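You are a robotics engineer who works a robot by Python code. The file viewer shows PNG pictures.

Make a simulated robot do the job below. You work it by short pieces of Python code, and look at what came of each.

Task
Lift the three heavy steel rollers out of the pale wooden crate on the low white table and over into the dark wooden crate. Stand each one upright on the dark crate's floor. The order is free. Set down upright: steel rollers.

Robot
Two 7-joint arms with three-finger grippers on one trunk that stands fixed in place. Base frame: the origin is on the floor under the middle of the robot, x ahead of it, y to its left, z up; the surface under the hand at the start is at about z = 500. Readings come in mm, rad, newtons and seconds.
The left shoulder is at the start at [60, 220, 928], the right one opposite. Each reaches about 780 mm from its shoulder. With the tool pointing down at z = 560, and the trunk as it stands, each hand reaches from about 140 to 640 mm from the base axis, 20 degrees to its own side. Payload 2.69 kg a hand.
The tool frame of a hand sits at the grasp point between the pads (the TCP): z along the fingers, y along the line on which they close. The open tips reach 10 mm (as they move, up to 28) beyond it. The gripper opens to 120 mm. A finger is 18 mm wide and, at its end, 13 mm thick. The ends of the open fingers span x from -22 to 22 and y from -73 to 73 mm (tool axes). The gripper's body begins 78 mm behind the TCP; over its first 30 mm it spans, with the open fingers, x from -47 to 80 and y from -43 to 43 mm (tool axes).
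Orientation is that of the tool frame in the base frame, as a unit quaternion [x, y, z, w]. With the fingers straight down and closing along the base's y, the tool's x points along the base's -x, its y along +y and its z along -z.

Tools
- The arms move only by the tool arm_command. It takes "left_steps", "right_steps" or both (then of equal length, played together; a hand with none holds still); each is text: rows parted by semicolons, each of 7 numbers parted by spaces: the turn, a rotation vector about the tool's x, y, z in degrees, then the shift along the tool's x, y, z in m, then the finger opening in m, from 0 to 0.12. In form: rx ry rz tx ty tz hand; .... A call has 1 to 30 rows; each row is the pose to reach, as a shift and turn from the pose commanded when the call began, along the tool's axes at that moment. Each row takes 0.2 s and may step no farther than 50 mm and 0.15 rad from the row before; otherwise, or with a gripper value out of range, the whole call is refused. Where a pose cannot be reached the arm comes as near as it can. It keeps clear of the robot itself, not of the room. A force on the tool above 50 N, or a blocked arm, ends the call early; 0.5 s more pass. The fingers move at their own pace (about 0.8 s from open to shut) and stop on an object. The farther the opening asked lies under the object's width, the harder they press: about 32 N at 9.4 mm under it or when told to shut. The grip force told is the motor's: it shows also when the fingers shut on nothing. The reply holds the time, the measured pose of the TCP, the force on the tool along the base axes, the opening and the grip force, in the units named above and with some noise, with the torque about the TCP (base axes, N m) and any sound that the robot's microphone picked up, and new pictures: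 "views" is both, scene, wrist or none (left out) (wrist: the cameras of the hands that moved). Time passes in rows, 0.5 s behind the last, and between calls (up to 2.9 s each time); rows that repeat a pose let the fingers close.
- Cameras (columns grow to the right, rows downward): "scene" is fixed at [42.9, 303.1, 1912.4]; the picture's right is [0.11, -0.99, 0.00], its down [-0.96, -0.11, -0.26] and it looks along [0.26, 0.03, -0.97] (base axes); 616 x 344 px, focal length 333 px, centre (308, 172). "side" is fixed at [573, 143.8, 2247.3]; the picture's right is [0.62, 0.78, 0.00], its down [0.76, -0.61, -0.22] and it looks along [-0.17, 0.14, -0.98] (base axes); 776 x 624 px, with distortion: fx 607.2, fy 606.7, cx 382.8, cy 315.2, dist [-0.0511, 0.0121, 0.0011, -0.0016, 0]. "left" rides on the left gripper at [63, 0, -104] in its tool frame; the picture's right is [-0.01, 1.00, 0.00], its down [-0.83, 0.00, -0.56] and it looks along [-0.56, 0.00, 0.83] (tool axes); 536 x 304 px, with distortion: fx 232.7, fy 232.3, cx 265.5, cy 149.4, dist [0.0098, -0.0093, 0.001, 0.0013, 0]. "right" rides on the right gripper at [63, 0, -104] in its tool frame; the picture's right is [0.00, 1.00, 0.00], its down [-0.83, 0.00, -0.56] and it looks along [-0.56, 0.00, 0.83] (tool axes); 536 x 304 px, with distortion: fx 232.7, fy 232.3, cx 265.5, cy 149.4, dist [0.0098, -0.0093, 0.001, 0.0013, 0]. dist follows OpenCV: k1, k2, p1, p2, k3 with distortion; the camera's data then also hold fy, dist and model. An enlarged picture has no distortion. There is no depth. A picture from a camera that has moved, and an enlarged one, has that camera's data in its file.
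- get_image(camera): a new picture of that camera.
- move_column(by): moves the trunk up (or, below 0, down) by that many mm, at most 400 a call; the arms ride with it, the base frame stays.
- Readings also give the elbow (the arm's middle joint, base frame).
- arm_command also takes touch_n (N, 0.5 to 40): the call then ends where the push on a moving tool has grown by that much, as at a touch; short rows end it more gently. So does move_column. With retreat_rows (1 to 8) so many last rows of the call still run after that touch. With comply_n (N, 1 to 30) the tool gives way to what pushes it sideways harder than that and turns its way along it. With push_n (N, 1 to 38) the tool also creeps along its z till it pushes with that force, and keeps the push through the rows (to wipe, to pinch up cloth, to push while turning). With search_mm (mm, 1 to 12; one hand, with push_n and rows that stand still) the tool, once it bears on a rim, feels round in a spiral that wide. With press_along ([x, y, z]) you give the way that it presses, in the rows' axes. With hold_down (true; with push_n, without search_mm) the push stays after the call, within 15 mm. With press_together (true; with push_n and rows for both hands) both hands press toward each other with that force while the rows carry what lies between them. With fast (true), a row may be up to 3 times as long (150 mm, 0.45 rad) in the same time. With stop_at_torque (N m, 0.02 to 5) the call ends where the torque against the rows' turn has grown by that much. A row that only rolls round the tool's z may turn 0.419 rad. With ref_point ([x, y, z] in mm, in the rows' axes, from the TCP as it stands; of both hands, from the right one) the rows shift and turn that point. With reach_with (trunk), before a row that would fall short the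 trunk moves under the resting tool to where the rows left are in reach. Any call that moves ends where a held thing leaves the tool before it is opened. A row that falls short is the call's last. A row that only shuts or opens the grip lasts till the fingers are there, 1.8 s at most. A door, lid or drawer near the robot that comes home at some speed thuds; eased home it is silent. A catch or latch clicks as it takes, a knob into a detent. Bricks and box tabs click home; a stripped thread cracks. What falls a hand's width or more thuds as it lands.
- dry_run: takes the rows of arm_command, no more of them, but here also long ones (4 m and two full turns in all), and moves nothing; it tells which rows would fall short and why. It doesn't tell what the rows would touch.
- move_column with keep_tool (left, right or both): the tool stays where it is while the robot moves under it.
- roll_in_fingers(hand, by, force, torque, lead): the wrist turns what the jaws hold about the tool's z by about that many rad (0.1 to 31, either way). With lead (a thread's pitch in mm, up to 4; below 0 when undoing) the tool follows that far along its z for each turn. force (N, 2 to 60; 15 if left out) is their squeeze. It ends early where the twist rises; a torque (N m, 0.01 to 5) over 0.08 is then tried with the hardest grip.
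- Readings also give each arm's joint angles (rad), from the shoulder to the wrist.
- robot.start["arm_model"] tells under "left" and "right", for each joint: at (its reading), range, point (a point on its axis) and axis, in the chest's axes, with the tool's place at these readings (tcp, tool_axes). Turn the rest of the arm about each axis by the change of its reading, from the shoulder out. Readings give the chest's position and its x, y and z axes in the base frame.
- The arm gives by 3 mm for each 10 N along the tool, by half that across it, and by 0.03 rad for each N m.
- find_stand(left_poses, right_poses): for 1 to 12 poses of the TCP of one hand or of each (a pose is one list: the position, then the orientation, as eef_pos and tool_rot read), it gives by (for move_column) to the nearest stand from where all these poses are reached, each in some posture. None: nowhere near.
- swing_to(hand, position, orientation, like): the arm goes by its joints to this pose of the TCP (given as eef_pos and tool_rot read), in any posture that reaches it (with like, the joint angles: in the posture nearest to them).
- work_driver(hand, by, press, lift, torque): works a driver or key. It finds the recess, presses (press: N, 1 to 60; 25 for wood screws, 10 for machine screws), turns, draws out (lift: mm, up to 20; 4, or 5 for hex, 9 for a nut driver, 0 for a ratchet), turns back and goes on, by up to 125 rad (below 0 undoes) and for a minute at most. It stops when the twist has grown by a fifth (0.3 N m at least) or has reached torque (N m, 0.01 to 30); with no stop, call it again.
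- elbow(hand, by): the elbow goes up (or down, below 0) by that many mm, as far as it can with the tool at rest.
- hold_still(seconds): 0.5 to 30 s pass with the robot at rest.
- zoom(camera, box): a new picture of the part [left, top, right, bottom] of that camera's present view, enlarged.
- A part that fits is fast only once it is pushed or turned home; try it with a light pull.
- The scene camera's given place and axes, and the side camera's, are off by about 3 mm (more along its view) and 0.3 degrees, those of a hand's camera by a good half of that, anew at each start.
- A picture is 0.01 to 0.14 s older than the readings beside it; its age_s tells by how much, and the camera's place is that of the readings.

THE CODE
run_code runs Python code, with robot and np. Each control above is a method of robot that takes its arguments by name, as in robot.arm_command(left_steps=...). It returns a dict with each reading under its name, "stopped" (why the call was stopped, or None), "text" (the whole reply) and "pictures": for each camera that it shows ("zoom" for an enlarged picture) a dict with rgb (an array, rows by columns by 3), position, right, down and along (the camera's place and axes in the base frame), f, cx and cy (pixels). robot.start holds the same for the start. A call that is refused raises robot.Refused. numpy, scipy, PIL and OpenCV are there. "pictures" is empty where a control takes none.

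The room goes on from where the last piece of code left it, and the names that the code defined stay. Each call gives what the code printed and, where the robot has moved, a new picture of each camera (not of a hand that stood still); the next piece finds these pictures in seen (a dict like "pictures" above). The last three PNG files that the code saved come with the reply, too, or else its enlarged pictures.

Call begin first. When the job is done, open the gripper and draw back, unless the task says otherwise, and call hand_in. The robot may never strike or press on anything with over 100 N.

Request:
begin()

```text
The code runs in /workdir/runs/start0.
t: 0.0
left_eef_pos: [338.2, 449.8, 951.9]
left_tool_rot: [0.0, 1.0, 0.0, 0.002]
left_contact_force: [0.3, 0.0, -0.9]
left_wrist_torque: [0.04, -0.01, 0.03]
left_finger_gap: 120.1
left_finger_force: 0.1
left_joint angles: [2.96, -0.185, -1.408, 1.58, 0.735, -1.595, -1.333]
left_elbow: [254.4, 193.8, 1144.0]
right_eef_pos: [405.8, 1.4, 956.9]
right_tool_rot: [0.0, 1.0, 0.0, 0.0]
right_contact_force: [-0.3, -0.3, 0.0]
right_wrist_torque: [0.0, -0.01, 0.02]
right_finger_gap: 119.9
right_finger_force: 0.0
right_joint angles: [2.822, 0.136, 1.433, 1.302, 2.262, 1.73, -1.97]
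right_elbow: [282.5, -232.9, 1115.1]
trunk travel left (down, up): [-300.0, 138.0]
chest position: [44.5, -0.9, 937.2]
chest axes: [[0.8607, 0.0, -0.5091], [0.0, 1.0, 0.0], [0.5091, 0.0, 0.8607]]
at 0 s; pictures: scene, right, left, side
```

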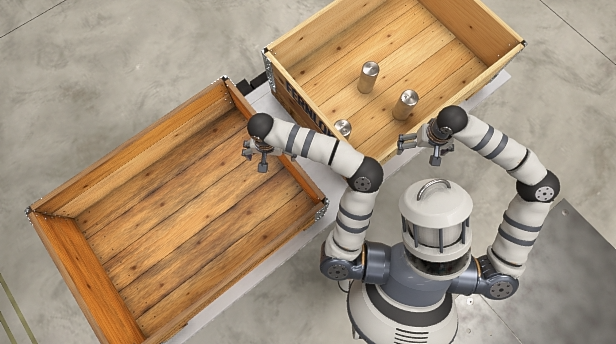

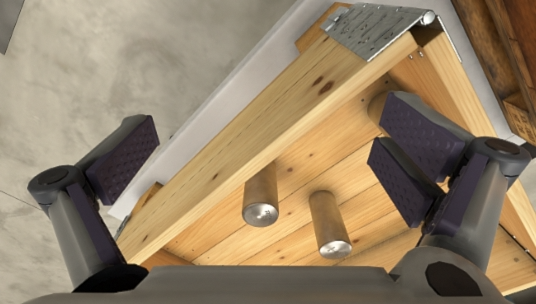

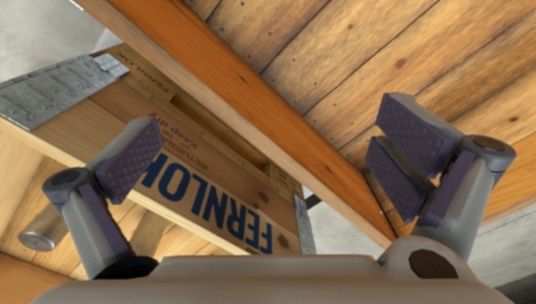

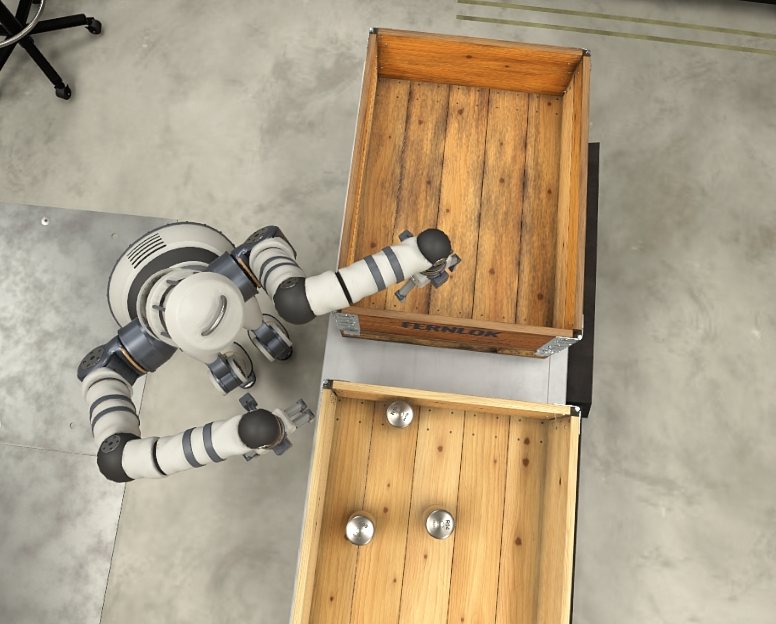

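```python
import numpy as np, cv2
from PIL import Image
print(robot.start.keys())
for k,v in robot.start['pictures'].items():
    print(k,{a:b for a,b in v.items() if a!='rgb'})
print(robot.start['arm_model'])
z1=robot.zoom(camera='side',box=[310,370,490,570])
z2=robot.zoom(camera='scene',box=[310,45,440,155])
for z in (z1,z2):
    print(z['text'])
    print({a:b for a,b in z['pictures']['zoom'].items() if a!='rgb'}, z['pictures']['zoom']['rgb'].shape)
```

```text
dict_keys(['stopped', 'text', 't', 'left_eef_pos', 'left_tool_rot', 'left_contact_force', 'left_wrist_torque', 'left_finger_gap', 'left_finger_force', 'left_joint angles', 'left_elbow', 'right_eef_pos', 'right_tool_rot', 'right_contact_force', 'right_wrist_torque', 'right_finger_gap', 'right_finger_force', 'right_joint angles', 'right_elbow', 'trunk travel left (down, up)', 'chest position', 'chest axes', 'pictures', 'arm_model'])
scene {'position': array([  42.9,  303.1, 1912.4]), 'right': array([ 0.1094, -0.994 ,  0.    ]), 'down': array([-0.96  , -0.1057, -0.2592]), 'along': array([ 0.2576,  0.0284, -0.9658]), 'f': 333.3, 'cx': 308.0, 'cy': 172.0, 'age_s': 0.098}
right {'position': array([ 3.4350e+02, -1.0000e-01,  1.0602e+03]), 'right': array([-3.3e-03,  1.0e+00, -2.0e-04]), 'down': array([0.8299, 0.0029, 0.558 ]), 'along': array([ 0.558 ,  0.0018, -0.8299]), 'f': 232.7, 'cx': 265.5, 'cy': 149.4, 'fy': 232.3, 'dist': array([ 0.0098, -0.0093,  0.001 ,  0.0013,  0.    ]), 'model': 'radial', 'age_s': 0.025}
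left {'position': array([ 273.5,  450.8, 1056. ]), 'right': array([ 0.0048,  1.    , -0.    ]), 'down': array([ 0.8303, -0.004 ,  0.5573]), 'along': array([ 0.5573, -0.0027, -0.8303]), 'f': 232.7, 'cx': 265.5, 'cy': 149.4, 'fy': 232.3, 'dist': array([ 0.0098, -0.0093,  0.001 ,  0.0013,  0.    ]), 'model': 'radial', 'age_s': 0.019}
side {'position': array([ 573. ,  143.8, 2247.3]), 'right': array([0.6231, 0.7821, 0.    ]), 'down': array([ 0.7627, -0.6077, -0.2212]), 'along': array([-0.173 ,  0.1378, -0.9752]), 'f': 607.2, 'cx': 382.8, 'cy': 315.2, 'fy': 606.7, 'dist': array([-0.0511,  0.0121,  0.0011, -0.0016,  0.    ]), 'model': 'radial', 'age_s': 0.06}
{'left': {'at': [2.96008, -0.18553, -1.40778, 1.57987, 0.73548, -1.59453, -1.33308], 'range': [[-1.15192, 2.96706], [-0.40143, 2.56563], [-2.56563, 2.56563], [0.03491, 2.51327], [-2.86234, 2.86234], [-2.00713, 2.00713], [-3.00197, 3.00197]], 'point': [[20.0, 154.2, 0.0], [20.0, 220.2, 0.0], [35.5, 204.1, 84.5], [77.1, 194.0, 285.7], [98.6, 272.5, 325.3], [133.5, 450.1, 351.0], [161.6, 450.1, 303.7]], 'axis': [[0.0, -1.0, 0.0], [-0.9836, 0.0, 0.1806], [-0.1775, 0.1845, -0.9667], [-0.9651, 0.1596, 0.2077], [-0.191, -0.9714, -0.1409], [0.8359, -0.2362, 0.4955], [-0.51, -0.0001, 0.8602]], 'slides': [False, False, False, False, False, False, False], 'tcp': [245.9, 450.1, 161.4], 'tool_axes': [[-0.8602, 0.0007, -0.51], [0.0005, 1.0, 0.0004], [0.51, 0.0001, -0.8602]]}, 'right': {'at': [2.82202, 0.13648, 1.43257, 1.30184, 2.26282, 1.72892, -1.97013], 'range': [[-1.15192, 2.96706], [-0.40143, 2.56563], [-2.56563, 2.56563], [0.03491, 2.51327], [-2.86234, 2.86234], [-2.00713, 2.00713], [-3.00197, 3.00197]], 'point': [[20.0, -154.2, 0.0], [20.0, -220.2, 0.0], [47.2, -232.1, 82.2], [115.5, -232.1, 276.3], [144.2, -164.9, 329.8], [189.8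, 1.4, 390.5], [217.9, 1.4, 343.2]], 'axis': [[0.0, -1.0, 0.0], [0.9494, 0.0, -0.3141], [0.3112, -0.1361, 0.9406], [-0.9344, 0.1365, 0.3289], [0.2496, 0.9098, 0.3316], [-0.7918, 0.3889, -0.471], [0.5113, 0.0, -0.8594]], 'slides': [False, False, False, False, False, False, False], 'tcp': [302.5, 1.4, 201.0], 'tool_axes': [[-0.8594, 0.0, -0.5113], [0.0001, 1.0, 0.0], [0.5113, 0.0, -0.8594]]}}
3.10 times; it has an f, cx and cy of its own
{'position': array([ 573. ,  143.8, 2247.3]), 'right': array([0.6231, 0.7821, 0.    ]), 'down': array([ 0.7627, -0.6077, -0.2212]), 'along': array([-0.173 ,  0.1378, -0.9752]), 'f': 1884.4, 'cx': 333.1, 'cy': -170.5, 'age_s': 0.06} (628, 776, 3)
3.13 times; it has an f, cx and cy of its own
{'position': array([  42.9,  303.1, 1912.4]), 'right': array([ 0.1094, -0.994 ,  0.    ]), 'down': array([-0.96  , -0.1057, -0.2592]), 'along': array([ 0.2576,  0.0284, -0.9658]), 'f': 1042.4, 'cx': 98.5, 'cy': 397.2, 'age_s': 0.098} (344, 616, 3)
at 0 s; pictures: 002_zoom.png, 003_zoom.png
```

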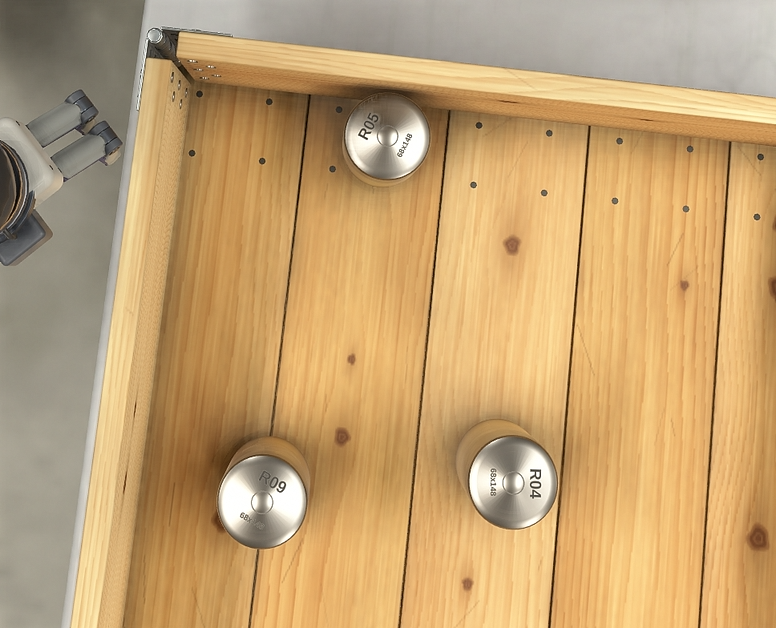

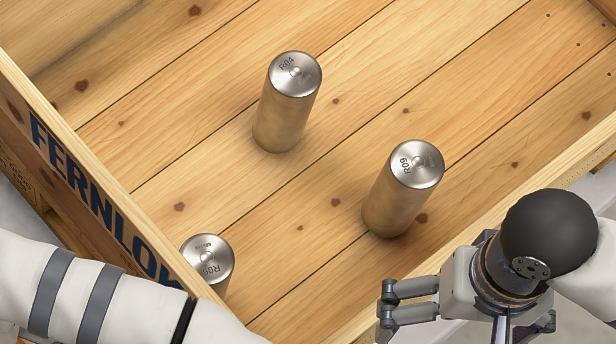

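```python
from scipy.spatial.transform import Rotation as Rot
np.set_printoptions(precision=3,suppress=True,linewidth=160)
def ray(p,u,v):
    fy=p.get('fy',p['f'])
    if 'dist' in p:
        K=np.array([[p['f'],0,p['cx']],[0,fy,p['cy']],[0,0,1]])
        x,y=cv2.undistortPoints(np.array([[[u,v]]],float),K,np.array(p['dist'],float))[0,0]
    else:
        x,y=(u-p['cx'])/p['f'],(v-p['cy'])/fy
    d=np.array(p['right'])*x+np.array(p['down'])*y+np.array(p['along'])
    return np.array(p['position'],float),d/np.linalg.norm(d)
def tri(*obs):
    A=np.zeros((3,3));b=np.zeros(3);rs=[]
    for p,u,v in obs:
        o,d=ray(p,u,v);M=np.eye(3)-np.outer(d,d);A+=M;b+=M@o;rs.append((o,M))
    X=np.linalg.solve(A,b)
    return X,[round(float(np.linalg.norm(M@(X-o))),1) for o,M in rs]
def onz(p,u,v,z):
    o,d=ray(p,u,v);return o+d*(z-o[2])/d[2]
def proj(p,X):
    X=np.array(X,float)-p['position'];x,y,z=X@p['right'],X@p['down'],X@p['along']
    x/=z;y/=z
    if 'dist' in p:
        k1,k2,p1,p2,k3=p['dist'];r2=x*x+y*y;s=1+k1*r2+k2*r2*r2+k3*r2**3
        x,y=x*s+2*p1*x*y+p2*(r2+2*x*x),y*s+p1*(r2+2*y*y)+2*p2*x*y
    return np.array([p['cx']+p['f']*x,p['cy']+p.get('fy',p['f'])*y])
a=z1['pictures']['zoom'];b=z2['pictures']['zoom']
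S=robot.start['pictures']
print('R04',tri((a,513.5,482.5),(b,296,73)), tri((a,513.5,482.5),(b,296,73),(S['right'],335,249)))
print('R09',tri((a,262,502),(b,418,163)),tri((a,262,502),(b,418,163),(S['right'],260,214)))
print('R05',tri((a,387,136),(b,207,258)))
# corners
print('pale corner near', tri((S['side'],327,383),(S['right'],428,18)))
print('pale far', tri((S['side'],577,410),(S['scene'],265,50)))
print('dark c1', tri((S['side'],579,334),(S['scene'],225,78)))
print('dark c2', tri((S['side'],587,52),(S['scene'],28,210)))
print('dark c3', tri((S['side'],338,312),(S['scene'],326,201)))
z3=robot.zoom(camera='side',box=[320,10,620,370])
z4=robot.zoom(camera='scene',box=[10,60,350,344])
z5=robot.zoom(camera='scene',box=[250,0,540,200])
```

```text
R04 (array([782.84 , 143.526, 778.588]), [3.3, 3.3]) (array([783.461, 143.788, 775.62 ]), [3.0, 3.8, 1.3])
R09 (array([677.649, -10.178, 777.183]), [2.7, 2.7]) (array([678.012, -10.047, 774.825]), [2.3, 3.3, 1.2])
R05 (array([527.234, 230.876, 778.297]), [2.1, 2.1])
pale corner near (array([363.972, 141.883, 824.492]), [2.8, 2.8])
pale far (array([778.321, 549.208, 838.103]), [5.1, 5.1])
dark c1 (array([649.52 , 676.861, 833.699]), [4.1, 4.1])
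dark c2 (array([ 102.545, 1213.072,  851.843]), [2.2, 2.2])
dark c3 (array([243.815, 265.668, 810.713]), [1.0, 1.0])
at 0 s; pictures: 004_zoom.png, 005_zoom.png, 006_zoom.png
```

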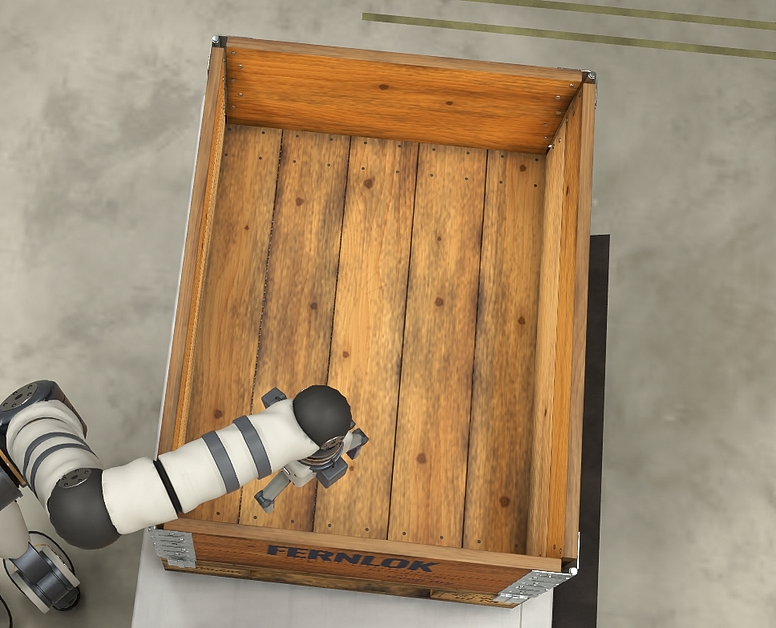

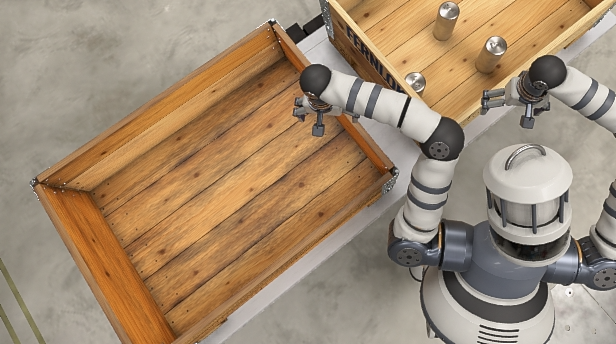

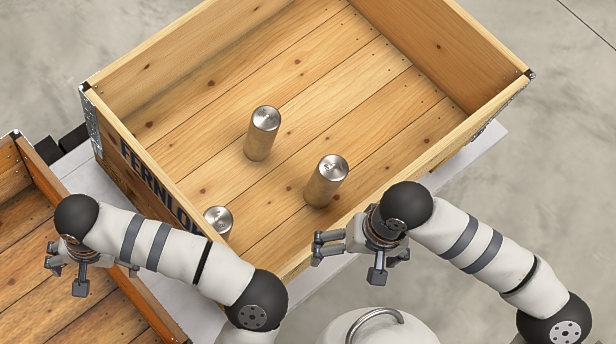

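```python
zz=robot.zoom(camera='side',box=[335,490,465,560])
zr=robot.zoom(camera='right',box=[220,140,380,270])
def quat(xax=None,yax=None,zax=None):
    if xax is None: xax=np.cross(yax,zax)
    if yax is None: yax=np.cross(zax,xax)
    M=np.array([xax,yax,zax],float).T
    M/=np.linalg.norm(M,axis=0)
    return Rot.from_matrix(M).as_quat()
def pose(az,tilt,flip=False):
    # fingers point toward azimuth az (deg), tilt from straight down (deg); closing line level
    a=np.radians(az);t=np.radians(tilt)
    z=np.array([np.cos(a)*np.sin(t),np.sin(a)*np.sin(t),-np.cos(t)])
    y=np.array([-np.sin(a),np.cos(a),0])*(-1 if flip else 1)
    return quat(yax=y,zax=z)
P={'R04':[783,144],'R09':[678,-10],'R05':[527,231],'D1':[300,480],'D2':[400,560],'D3':[300,600]}
for k,p in P.items():
    for h in ('left','right'):
        out=[]
        for tilt in (0,30,50):
            sh=np.array([60,220 if h=='left' else -220]);d=np.array(p)-sh;az=np.degrees(np.arctan2(d[1],d[0]))
            r=robot.find_stand(**{h+'_poses':[list(map(float,[*p,750,*pose(az,tilt)]))]})
            out.append(r['text'])
        print(k,h,out)
```

```text
R04 left ['by: None', 'by: None', 'by: None']
R04 right ['by: None', 'by: None', 'by: None']
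R09 left ['by: None', 'by: None', 'by: -100.0']
R09 right ['by: None', 'by: None', 'by: -100.0']
R05 left ['by: 0.0', 'by: 0.0', 'by: 0.0']
R05 right ['by: None', 'by: None', 'by: -100.0']
D1 left ['by: 0.0', 'by: 0.0', 'by: 100.0']
D1 right ['by: None', 'by: None', 'by: None']
D2 left ['by: 0.0', 'by: 0.0', 'by: 0.0']
D2 right ['by: None', 'by: None', 'by: None']
D3 left ['by: 0.0', 'by: 0.0', 'by: 0.0']
D3 right ['by: None', 'by: None', 'by: None']
at 0 s; pictures: scene, side, 007_zoom.png, 008_zoom.png
```

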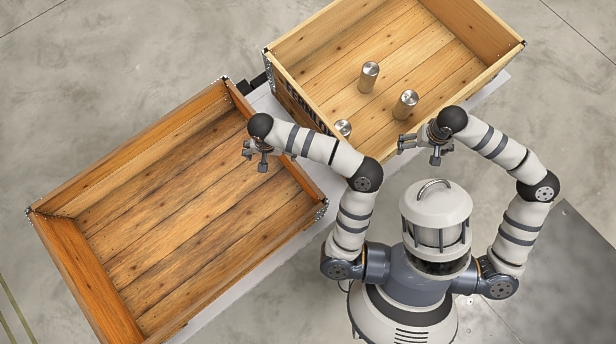

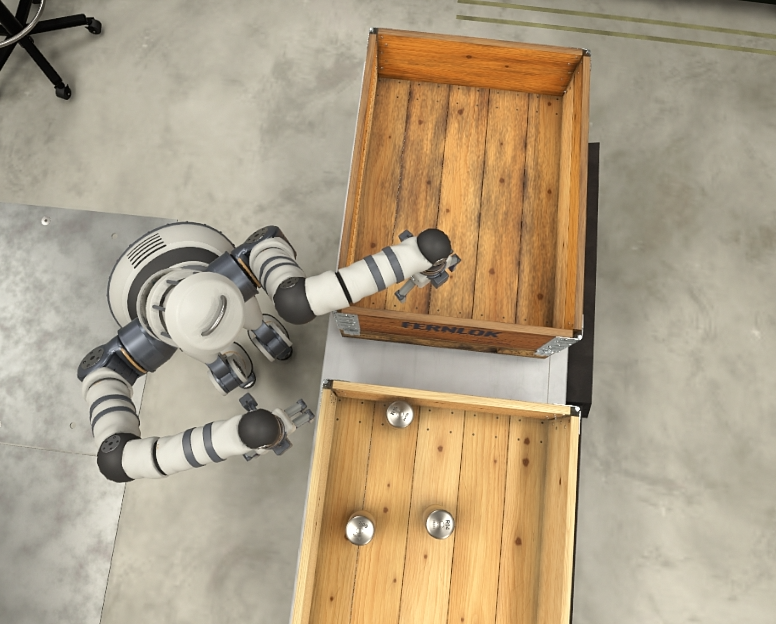

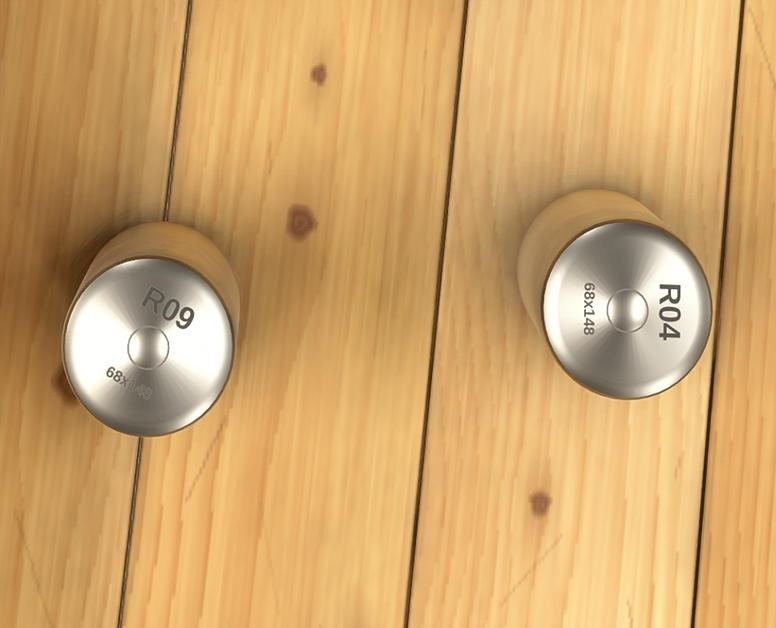

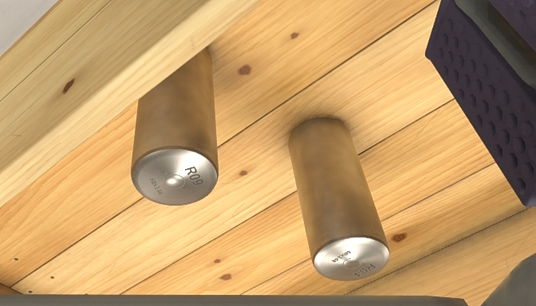

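```python
import time
t0=time.time()
for k,p in {'R04':[783,144],'R09':[678,-10],'D1':[290,400]}.items():
    for h in ('left','right'):
        for flip in (False,True):
            out=[]
            for tilt in (40,50,60,70,80,90):
                sh=np.array([60,220 if h=='left' else -220]);d=np.array(p)-sh;az=np.degrees(np.arctan2(d[1],d[0]))
                r=robot.find_stand(**{h+'_poses':[list(map(float,[*p,750,*pose(az,tilt,flip)]))]})
                out.append(r['by'])
            print(k,h,flip,out)
print(time.time()-t0)
```

```text
R04 left False [None, None, -200.0, -200.0, -200.0, -300.0]
R04 left True [None, None, -200.0, -200.0, -200.0, -300.0]
R04 right False [None, None, None, None, None, None]
R04 right True [None, None, None, None, None, None]
R09 left False [0.0, -100.0, 0.0, 0.0, 0.0, -100.0]
R09 left True [-100.0, -100.0, 0.0, 0.0, 0.0, -100.0]
R09 right False [-100.0, -100.0, -100.0, -100.0, -100.0, -100.0]
R09 right True [-100.0, -100.0, -100.0, -100.0, -100.0, -100.0]
D1 left False [-200.0, None, -300.0, 100.0, 100.0, 100.0]
D1 left True [-200.0, None, -300.0, 100.0, 100.0, 100.0]
D1 right False [None, None, None, None, None, None]
D1 right True [None, None, None, None, None, None]
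17.257017850875854
at 0 s; pictures: scene, side
```

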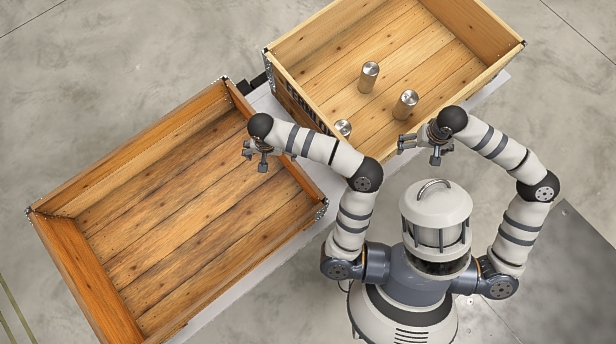

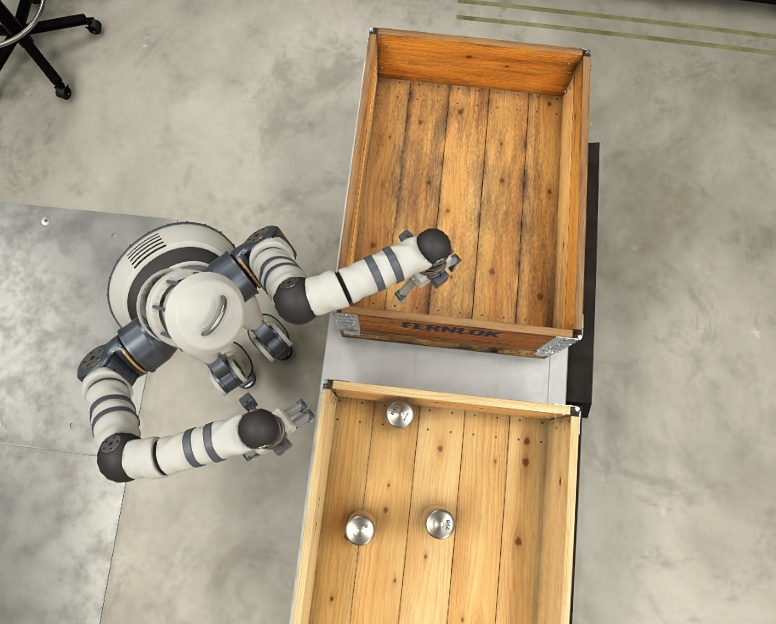

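```python
last=robot.start
def show(r):
    global last
    last=r
    print('t',r['t'],'stopped',r['stopped'])
    for h in ('left','right'):
        if h+'_eef_pos' in r:
            print(h,np.array(r[h+'_eef_pos']),np.array(r[h+'_tool_rot']),'F',r[h+'_contact_force'],'T',r[h+'_wrist_torque'],'gap',r[h+'_finger_gap'],r[h+'_finger_force'],'\n    q',r[h+'_joint angles'],'el',r[h+'_elbow'])
    print('chest',r['chest position'],np.degrees(np.arctan2(r['chest axes'][2][0],r['chest axes'][2][2])).round(1),r['chest axes'][1],r['trunk travel left (down, up)'])
r=robot.move_column(by=60);show(r);print(r['text'])
r=robot.move_column(by=70);show(r)
```

```text
t 1.4 stopped None
left [ 336.1  450.1 1009.8] [ 0.     1.    -0.001 -0.001] F [-0.1, 0.4, 0.1] T [0.03, -0.02, 0.01] gap 120.1 0.2 
    q [2.953, -0.141, -1.232, 1.541, 0.621, -1.515, -1.197] el [223.6, 206.5, 1224.4]
right [ 406.7    1.3 1017.7] [ 0.001  1.     0.    -0.001] F [0.5, -0.1, -0.6] T [0.02, 0.01, -0.03] gap 119.9 0.0 
    q [2.574, 0.124, 1.607, 1.243, 2.094, 1.841, -1.937] el [291.9, -228.3, 1152.3]
chest [29.8, -0.1, 999.0] 24.4 [0.0, 1.0, 0.0] [-360.0, 78.0]
t: 1.4
left_eef_pos: [336.1, 450.1, 1009.8]
left_tool_rot: [0.0, 1.0, -0.001, -0.001]
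left_contact_force: [-0.1, 0.4, 0.1]
left_wrist_torque: [0.03, -0.02, 0.01]
left_finger_gap: 120.1
left_finger_force: 0.2
left_joint angles: [2.953, -0.141, -1.232, 1.541, 0.621, -1.515, -1.197]
left_elbow: [223.6, 206.5, 1224.4]
right_eef_pos: [406.7, 1.3, 1017.7]
right_tool_rot: [0.001, 1.0, 0.0, -0.001]
right_contact_force: [0.5, -0.1, -0.6]
right_wrist_torque: [0.02, 0.01, -0.03]
right_finger_gap: 119.9
right_finger_force: 0.0
right_joint angles: [2.574, 0.124, 1.607, 1.243, 2.094, 1.841, -1.937]
right_elbow: [291.9, -228.3, 1152.3]
trunk travel left (down, up): [-360.0, 78.0]
chest position: [29.8, -0.1, 999.0]
chest axes: [[0.911, 0.0, -0.4124], [0.0, 1.0, 0.0], [0.4124, 0.0, 0.911]]
t 2.8 stopped None
left [ 339.1  450.3 1079.6] [-0.001  1.     0.    -0.001] F [-0.6, 0.0, 1.4] T [0.0, 0.02, -0.03] gap 120.1 0.2 
    q [2.899, 0.082, -0.766, 1.408, 0.229, -1.382, -0.785] el [142.4, 263.4, 1323.5]
right [ 408.1    1.6 1084.8] [ 0.     1.     0.    -0.002] F [-0.4, 0.6, -0.2] T [0.0, -0.02, -0.01] gap 119.9 0.1 
    q [2.269, 0.054, 1.59, 1.04, 2.019, 1.869, -2.082] el [261.3, -205.5, 1213.9]
chest [-11.9, -0.7, 1070.4] 9.7 [0.0, 1.0, 0.0001] [-430.0, 8.0]
at 3 s; pictures: scene, right, left, side
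```

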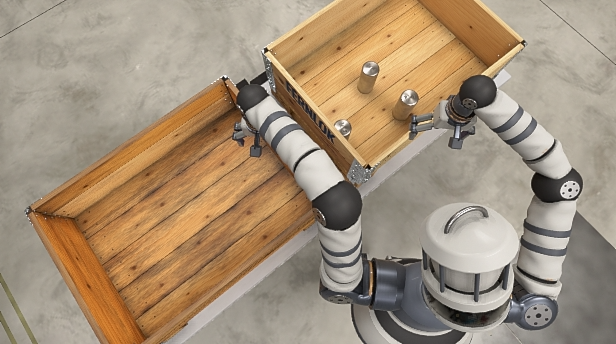

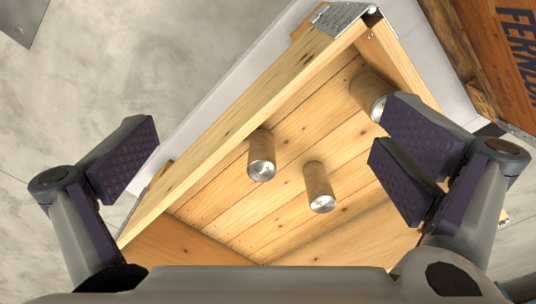

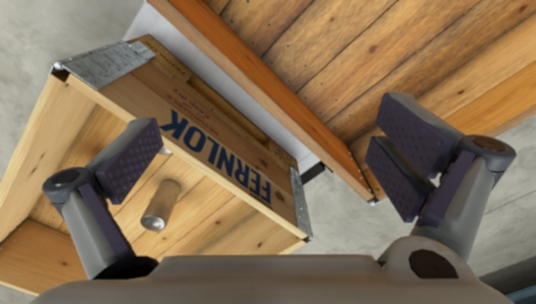

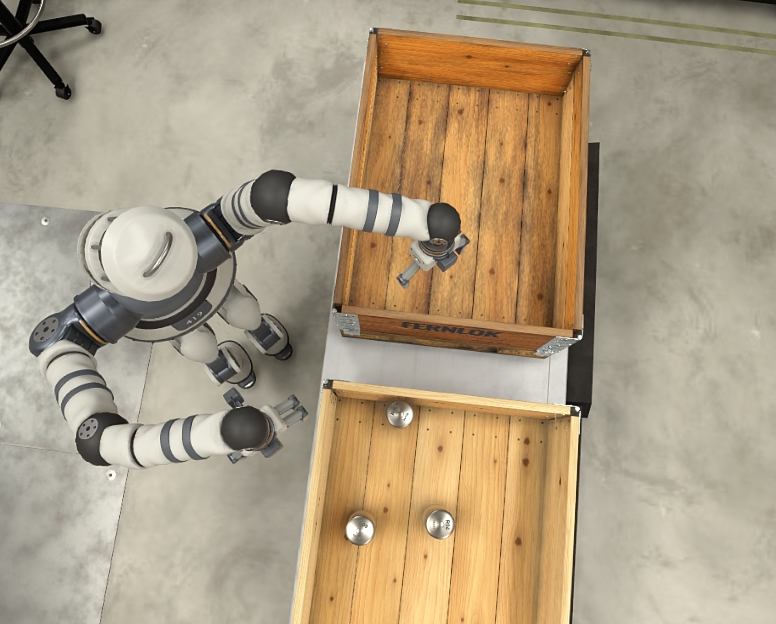

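```python
S2=dict(seen)
A1=robot.zoom(camera='side',box=[310,290,440,410])['pictures']['zoom']
B1=robot.zoom(camera='scene',box=[290,130,400,200])['pictures']['zoom']
C1=robot.zoom(camera='right',box=[240,0,440,130])['pictures']['zoom']
```

```text
at 3 s; pictures: 122_zoom.png, 123_zoom.png, 124_zoom.png
```

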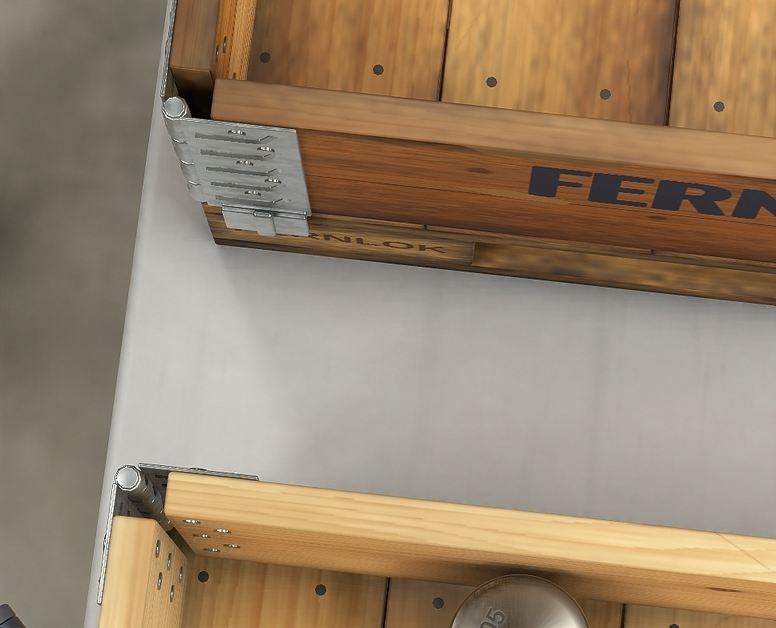

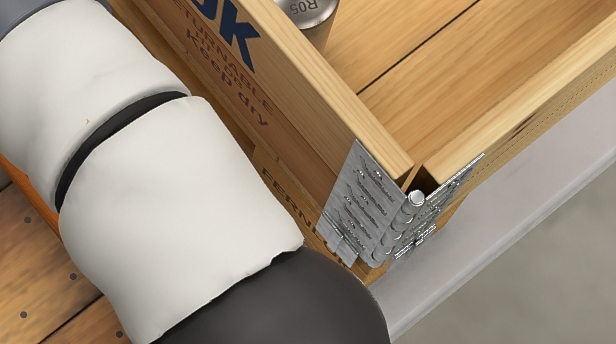

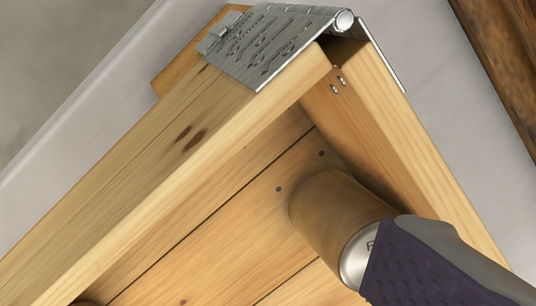

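```python
A2=robot.zoom(camera='side',box=[490,310,620,430])['pictures']['zoom']
B2=robot.zoom(camera='scene',box=[190,35,310,115])['pictures']['zoom']
C2=robot.zoom(camera='left',box=[220,130,420,260])['pictures']['zoom']
```

```text
at 3 s; pictures: 125_zoom.png, 126_zoom.png, 127_zoom.png
```

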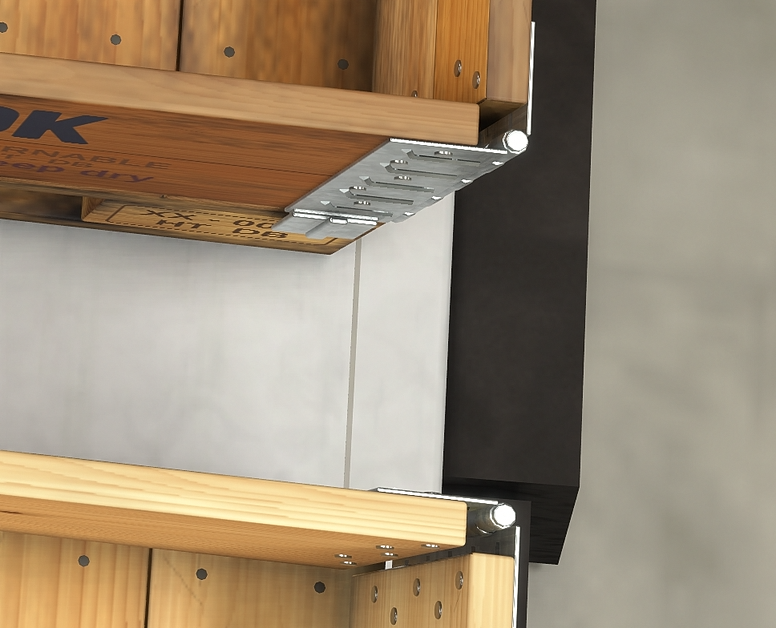

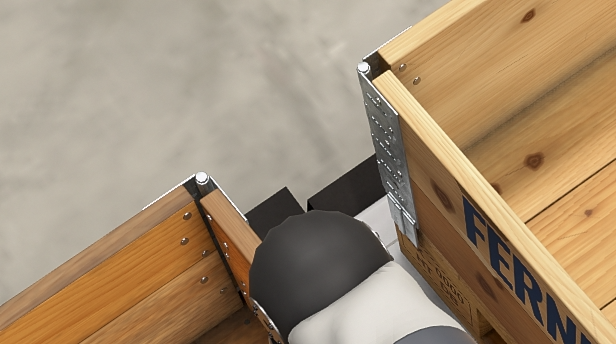

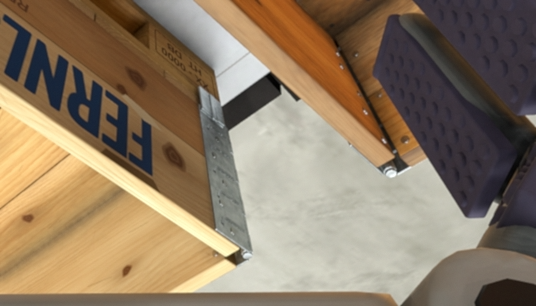

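```python
pn=tri((A1,127,477),(B1,416,197),(C1,344,19));print('pale near pin',pn)
pf=tri((A2,503,515),(B2,363,67),(C2,246,256));print('pale far pin',pf)
df=tri((A2,516,140),(B2,201,177),(C2,390,172));print('dark far pin',df)
print('dark near pin',onz(A1,174,106,df[0][2]))
print('nail',tri((A1,203,577),(C1,321,154)))
print('nail2',tri((a,192,153),(C1,278,189)))
# knots on the pale floor
print('knot',tri((a,512,245),(b,179,207)),tri((a,342,437),(b,336,202)),tri((a,351,359),(b,301,228)),tri((a,758,538),(b,195,11)))
d3=z3['pictures']['zoom'];d4=z4['pictures']['zoom']
print('dark knots',tri((d3,439,301),(d4,187,178)), tri((d3,314,306),(d4,240,227)),tri((d3,368,184),(d4,146,245)))
print('pale other pin', onz(z5['pictures']['zoom'],533,74,pn[0][2]))
print('dark other pins', onz(d3,591,76,df[0][2]),onz(d3,216,39,df[0][2]))
```

```text
pale near pin (array([359.853, 139.77 , 832.41 ]), [1.9, 1.3, 1.5])
pale far pin (array([778.286, 557.478, 830.099]), [1.8, 3.8, 2.1])
dark far pin (array([656.695, 678.394, 828.799]), [1.6, 3.8, 2.5])
dark near pin [239.029 260.399 828.799]
nail (array([423.28, 137.35, 857.05]), [3.4, 3.4])
nail2 (array([449.023, 111.627, 855.923]), [3.1, 3.1])
knot (array([658.1  , 264.717, 633.001]), [2.2, 2.2]) (array([689.132,  57.019, 631.921]), [2.9, 2.9]) (array([645.649, 101.437, 633.263]), [2.8, 2.8]) (array([959.311, 270.703, 635.426]), [3.6, 3.6])
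dark knots (array([181.727, 910.009, 618.959]), [11.2, 11.2]) (array([ 48.905, 734.363, 589.28 ]), [2.2, 2.2]) (array([-26.892, 919.645, 722.392]), [22.5, 22.5])
pale other pin [ 916.968 -420.865  832.41 ]
dark other pins [  95.16  1234.769  828.799] [-320.979  818.837  828.799]
at 3 s; pictures: none, as the robot has not moved
```

```python
from scipy.optimize import least_squares, minimize
AM=robot.start['arm_model']
def chest_of(r): return np.array(r['chest position'],float), np.array(r['chest axes'],float).T
def rotm(ax,a):
    x,y,z=ax;c,s=np.cos(a),np.sin(a);K=np.array([[0,-z,y],[z,0,-x],[-y,x,0]])
    return np.eye(3)+s*K+(1-c)*K@K
for h in AM:
    AM[h]['P']=np.array(AM[h]['point']);A=np.array(AM[h]['axis']);AM[h]['A']=A/np.linalg.norm(A,axis=1)[:,None]
    AM[h]['T']=Rot.from_matrix(np.array(AM[h]['tool_axes']).T).as_matrix()
def fk(h,q,ch):
    m=AM[h];R=ch[1].copy();t=ch[0].copy();pts=[];axs=[]
    for i in range(7):
        p=m['P'][i];pts.append(R@p+t);axs.append(R@m['A'][i])
        Ri=rotm(m['A'][i],q[i]-m['at'][i]);t=t+R@(p-Ri@p);R=R@Ri
    return R@np.array(m['tcp'])+t,R@m['T'],np.array(pts),np.array(axs)
for h in ('left','right'):
    p,R,pts,axs=fk(h,last[h+'_joint angles'],chest_of(last));print(p,last[h+'_eef_pos'],Rot.from_matrix(R).as_quat(),pts[3],last[h+'_elbow'])
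for q4 in (0.035,0.1,0.2,0.3,0.4,0.5,0.6,0.8,1.0):
    q=np.array(AM['left']['at']);q[3]=q4
    p,R,pts,axs=fk('left',q,chest_of(last));print(q4,np.linalg.norm(pts[5]-pts[1]),np.linalg.norm(p-pts[5]))
def rows_to(h,r,poses,gap):
    p0=np.array(r[h+'_eef_pos']);R0=Rot.from_quat(r[h+'_tool_rot'])
    return '; '.join(' '.join('%.5f'%x for x in [*np.degrees((R0.inv()*Rot.from_quat(q)).as_rotvec()),*(R0.inv().apply(np.array(p)-p0)/1000),gap]) for p,q in poses)
d=robot.dry_run(left_steps=rows_to('left',last,[([600,200,1000],pose(-6,40)),([700,150,950],pose(-6,60)),([783,144,750],pose(-6,60))],0.12));print(d['text'])
```

```text
[ 336.59   448.841 1079.355] [339.1, 450.3, 1079.6] [-0.001  1.     0.    -0.   ] [ 142.121  262.934 1323.242] [142.4, 263.4, 1323.5]
[ 405.761    0.139 1084.85 ] [408.1, 1.6, 1084.8] [-0.     1.     0.    -0.001] [ 259.929 -208.435 1214.91 ] [261.3, -205.5, 1213.9]
0.035 560.7833822141423 220.40454743161757
0.1 562.0112345427791 220.40462365351462
0.2 562.7428467882373 220.4046787347262
0.3 562.0702153973812 220.4046565349115
0.4 559.99503338008 220.40455863639784
0.5 556.522513543621 220.40439064737362
0.6 551.6613761280549 220.4041619612902
0.8 537.8255352418037 220.40357644517147
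1.0 518.626439539149 220.40293425658808
left hand would fall short: row 3 (row 3: the arm is stretched; short by 92.0 mm and 0.0 rad; the last pose is in reach with the trunk moved by -200.0 mm; with reach_with the robot looks for a place from which the rows are in reach)
at 3 s; pictures: scene, side
```

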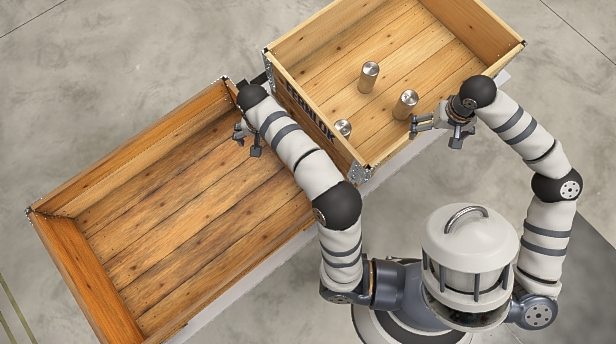

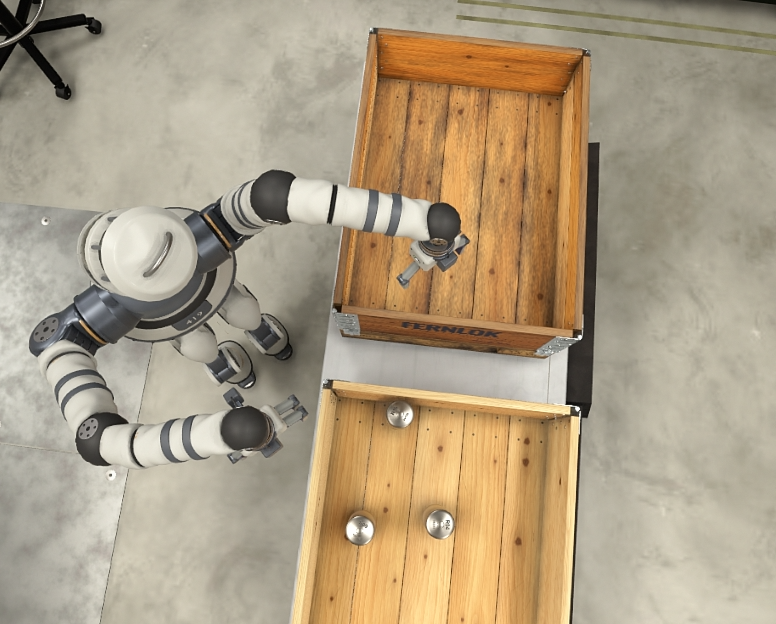

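```python
def zax(az,tilt):
    a=np.radians(az);t=np.radians(tilt);return np.array([np.cos(a)*np.sin(t),np.sin(a)*np.sin(t),-np.cos(t)])
sh=fk('left',last['left_joint angles'],chest_of(last))[2][1];print(sh)
for tilt in (30,60):
  for D in (520,535,545,555,562,580,620):
    dirn=np.array([0.97,-0.1,-0.2]);dirn/=np.linalg.norm(dirn)
    p=sh+dirn*D+220.4*zax(-6,tilt)
    d=robot.dry_run(left_steps=rows_to('left',last,[([550,250,1030],pose(-6,tilt)),(p,pose(-6,tilt))],0.12));print(tilt,D,p,d['text'])
```

```text
[   7.812  219.5   1067.046]
30 520 [624.119 155.743 771.698] every row is in reach
30 535 [638.736 154.236 768.684] every row is in reach
30 545 [648.48  153.231 766.675] every row is in reach
30 555 [658.225 152.227 764.665] every row is in reach
30 562 [665.046 151.523 763.259] every row is in reach
30 580 [682.586 149.715 759.643] left hand would fall short: row 2 (row 2: the arm is stretched; short by 23.0 mm and 0.0 rad; the last pose is in reach with the trunk moved by -100.0 mm; with reach_with the robot looks for a place from which the rows are in reach)
30 620 [721.564 145.697 751.606] left hand would fall short: row 2 (row 2: the arm is stretched; short by 84.0 mm and 0.0 rad; the last pose is in reach with the trunk moved by -100.0 mm; with reach_with the robot looks for a place from which the rows are in reach)
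60 520 [704.349 147.31  852.37 ] every row is in reach
60 535 [718.966 145.803 849.356] every row is in reach
60 545 [728.71  144.799 847.347] every row is in reach
60 555 [738.455 143.794 845.337] every row is in reach
60 562 [745.276 143.091 843.931] every row is in reach
60 580 [762.816 141.283 840.315] left hand would fall short: row 2 (row 2: the arm is stretched; short by 16.0 mm and 0.0 rad; the last pose is in reach with the trunk moved by -100.0 mm; with reach_with the robot looks for a place from which the rows are in reach)
60 620 [801.794 137.264 832.278] left hand would fall short: row 2 (row 2: the arm is stretched; short by 64.0 mm and 0.0 rad; the last pose is in reach with the trunk moved by -100.0 mm; with reach_with the robot looks for a place from which the rows are in reach)
at 3 s; pictures: scene, side
```

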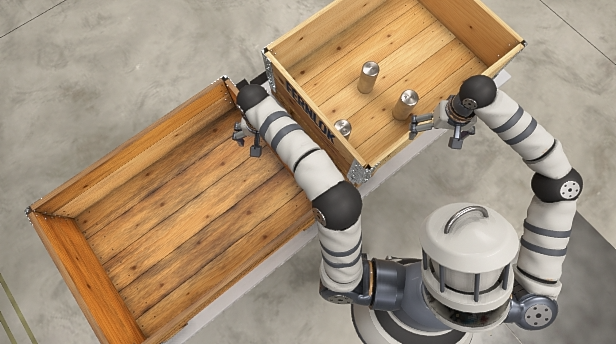

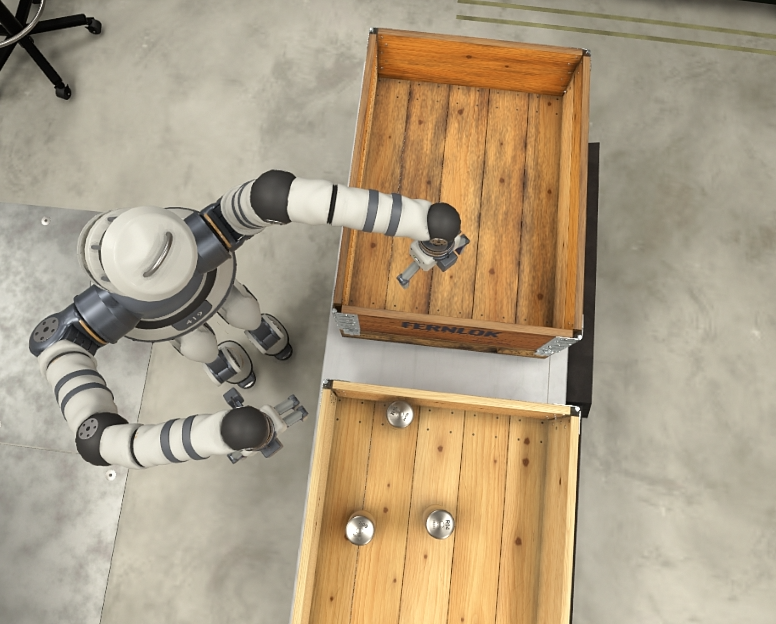

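```python
from scipy.spatial.transform import Slerp
PO=np.array([359.9,139.8,0]);U=np.array([0.708,0.706,0]);U/=np.linalg.norm(U);V=np.array([U[1],-U[0],0])
DO=np.array([239.0,260.4,0]);RIM=832
def pale(p): d=np.array([p[0],p[1],0])-PO;return np.array([d@U,d@V])
def dark(p): d=np.array([p[0],p[1],0])-DO;return np.array([d@U,-d@V])
GAP={'left':0.12,'right':0.12}
def cur(h): return np.array(last[h+'_eef_pos'],float),np.array(last[h+'_tool_rot'],float)
def interp(h,wps,step=30,rstep=0.10,ease=True):
    ps=[cur(h)]+[(np.array(p,float),np.array(q,float)) for p,q in wps]
    L=[0]
    for (p0,q0),(p1,q1) in zip(ps[:-1],ps[1:]):
        L.append(L[-1]+max(np.linalg.norm(p1-p0)/step,(Rot.from_quat(q0).inv()*Rot.from_quat(q1)).magnitude()/rstep,1e-3))
    T=L[-1]
    if ease:
        n=int(np.ceil(T))+2
        w=np.minimum(np.minimum(np.arange(1,n+1),np.arange(n,0,-1))/3,1.0)
        s=np.cumsum(w)/w.sum()*T
    else:
        n=int(np.ceil(T));s=np.arange(1,n+1)/n*T
    s=np.clip(s,0,T)
    sl=Slerp(L,Rot.from_quat([q for p,q in ps]));PP=np.array([p for p,q in ps])
    return [(np.array([np.interp(x,L,PP[:,i]) for i in range(3)]),sl(x).as_quat()) for x in s]
def go(h,wps,step=30,rstep=0.10,ease=True,dry=False,check=True,quiet=False,hold=0,**kw):
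    global last
    poses=interp(h,wps,step,rstep,ease);poses+=[poses[-1]]*hold
    assert len(poses)<=30,len(poses)
    txt=rows_to(h,last,poses,GAP[h])
    if dry or check:
        d=robot.dry_run(**{h+'_steps':txt})
        if dry or 'every row is in reach' not in d['text']:
            print('DRY',len(poses),d['text'])
            if dry: return d
            raise RuntimeError('not in reach')
    r=robot.arm_command(**{h+'_steps':txt},**kw);last=r
    if not quiet: brief(r,h)
    return r
def brief(r,h='left'):
    R=Rot.from_quat(r[h+'_tool_rot']).as_matrix()
    print('t',r['t'],'stop',r['stopped'],np.array(r[h+'_eef_pos']),'tilt %.1f az %.1f'%(np.degrees(np.arccos(-R[2,2])),np.degrees(np.arctan2(R[1,2],R[0,2]))),'yz %.3f'%R[2,1],'F',r[h+'_contact_force'],'T',r[h+'_wrist_torque'],'gap',r[h+'_finger_gap'],r[h+'_finger_force'],'\n     q',r[h+'_joint angles'],'el',r[h+'_elbow'],'chest',r['chest position'])
    known=('t:','left_','right_','trunk','chest')
    for l in r['text'].splitlines():
        if not l.startswith(known): print('   >>',l)
r=go('right',[([330,-250,1085],pose(25,0))])
r=robot.move_column(by=-60);show(r)
```

```text
t 5.5 stop None [ 327.7 -249.6 1087.8] tilt 0.5 az -14.2 yz -0.006 F [1.6, -0.1, 0.1] T [0.0, -0.01, -0.02] gap 119.9 0.1 
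     q [2.478, 0.908, 1.408, 1.768, 2.119, 1.897, -2.66] el [153.8, -432.1, 1205.3] chest [-13.8, 0.2, 1074.8]
   >> right joints allow a turn about the tool's z of: [5.76, -0.349]
t 6.9 stopped None
left [ 336.3  450.2 1021.7] [-0.001  1.     0.001  0.003] F [0.0, 0.0, -1.0] T [0.03, 0.01, 0.0] gap 120.1 0.0 
    q [2.971, -0.126, -1.176, 1.536, 0.576, -1.487, -1.152] el [210.2, 209.5, 1239.8]
right [ 327.1 -249.5 1028.8] [-0.216  0.976 -0.002  0.005] F [0.3, 1.2, -0.6] T [-0.02, 0.03, 0.01] gap 119.9 0.2 
    q [2.794, 0.969, 1.44, 1.883, 2.194, 1.932, -2.576] el [175.4, -440.3, 1136.8]
chest [26.5, -0.3, 1008.3] 23.0 [0.0, 1.0, -0.0002] [-370.0, 68.0]
at 7 s; pictures: scene, right, left, side
```

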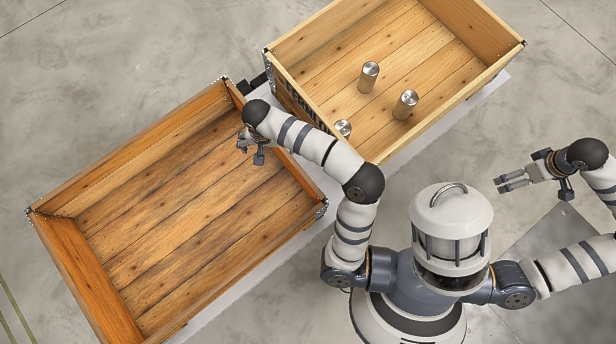

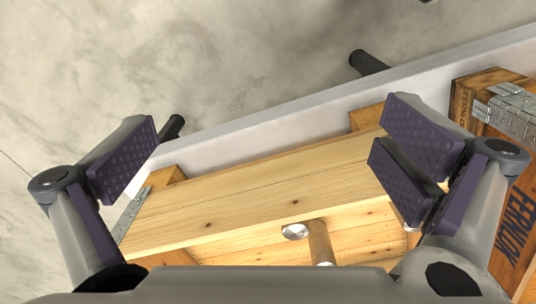

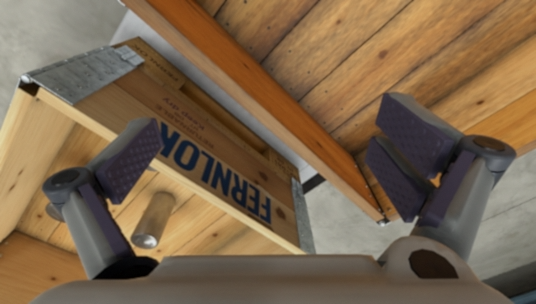

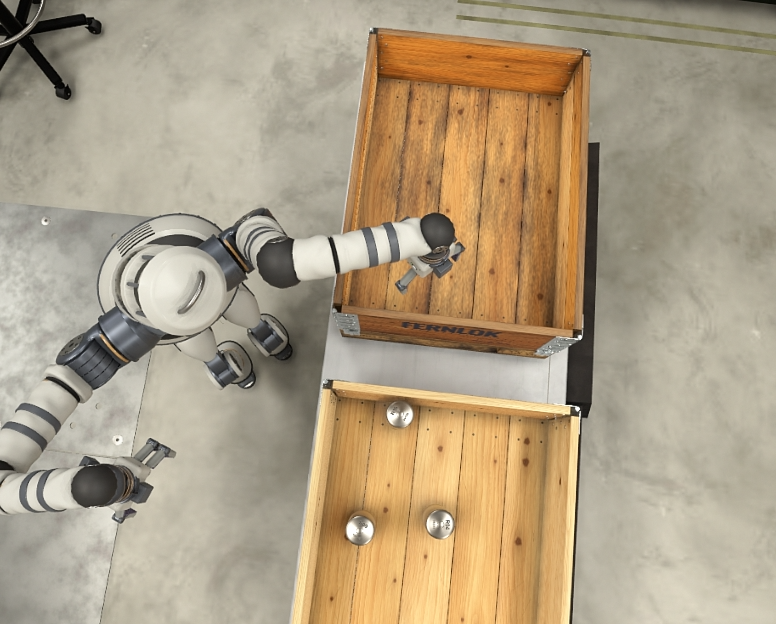

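```python
r=go('right',[([340,-230,1030],pose(35,25))])
r=go('left',[([430,340,990],pose(67,0)),([535,222,900],pose(135,8))],rstep=0.11)
```

```text
t 8.5 stop None [ 340.2 -231.9 1029.4] tilt 24.6 az 35.0 yz 0.000 F [0.2, -0.3, 0.7] T [-0.01, -0.01, 0.03] gap 119.9 0.1 
     q [2.709, 1.194, 1.648, 2.119, 2.056, 1.655, -2.702] el [142.2, -484.4, 1091.4] chest [26.7, -0.4, 1008.0]
   >> right joints allow a turn about the tool's z of: [5.76, -0.349]
DRY 24 left hand would fall short: row 13 (row 13: the arm would meet the robot's body; short by 16.0 mm and 0.105 rad; another posture of the arm reaches the last pose; with reach_with the robot looks for a place from which the rows are in reach)
Traceback (most recent call last):
  File "code12", line 3, in <module>
    r=go('left',[([430,340,990],pose(67,0)),([535,222,900],pose(135,8))],rstep=0.11)
  File "code11", line 34, in go
    raise RuntimeError('not in reach')
RuntimeError: not in reach
at 8 s; pictures: scene, right, side
```

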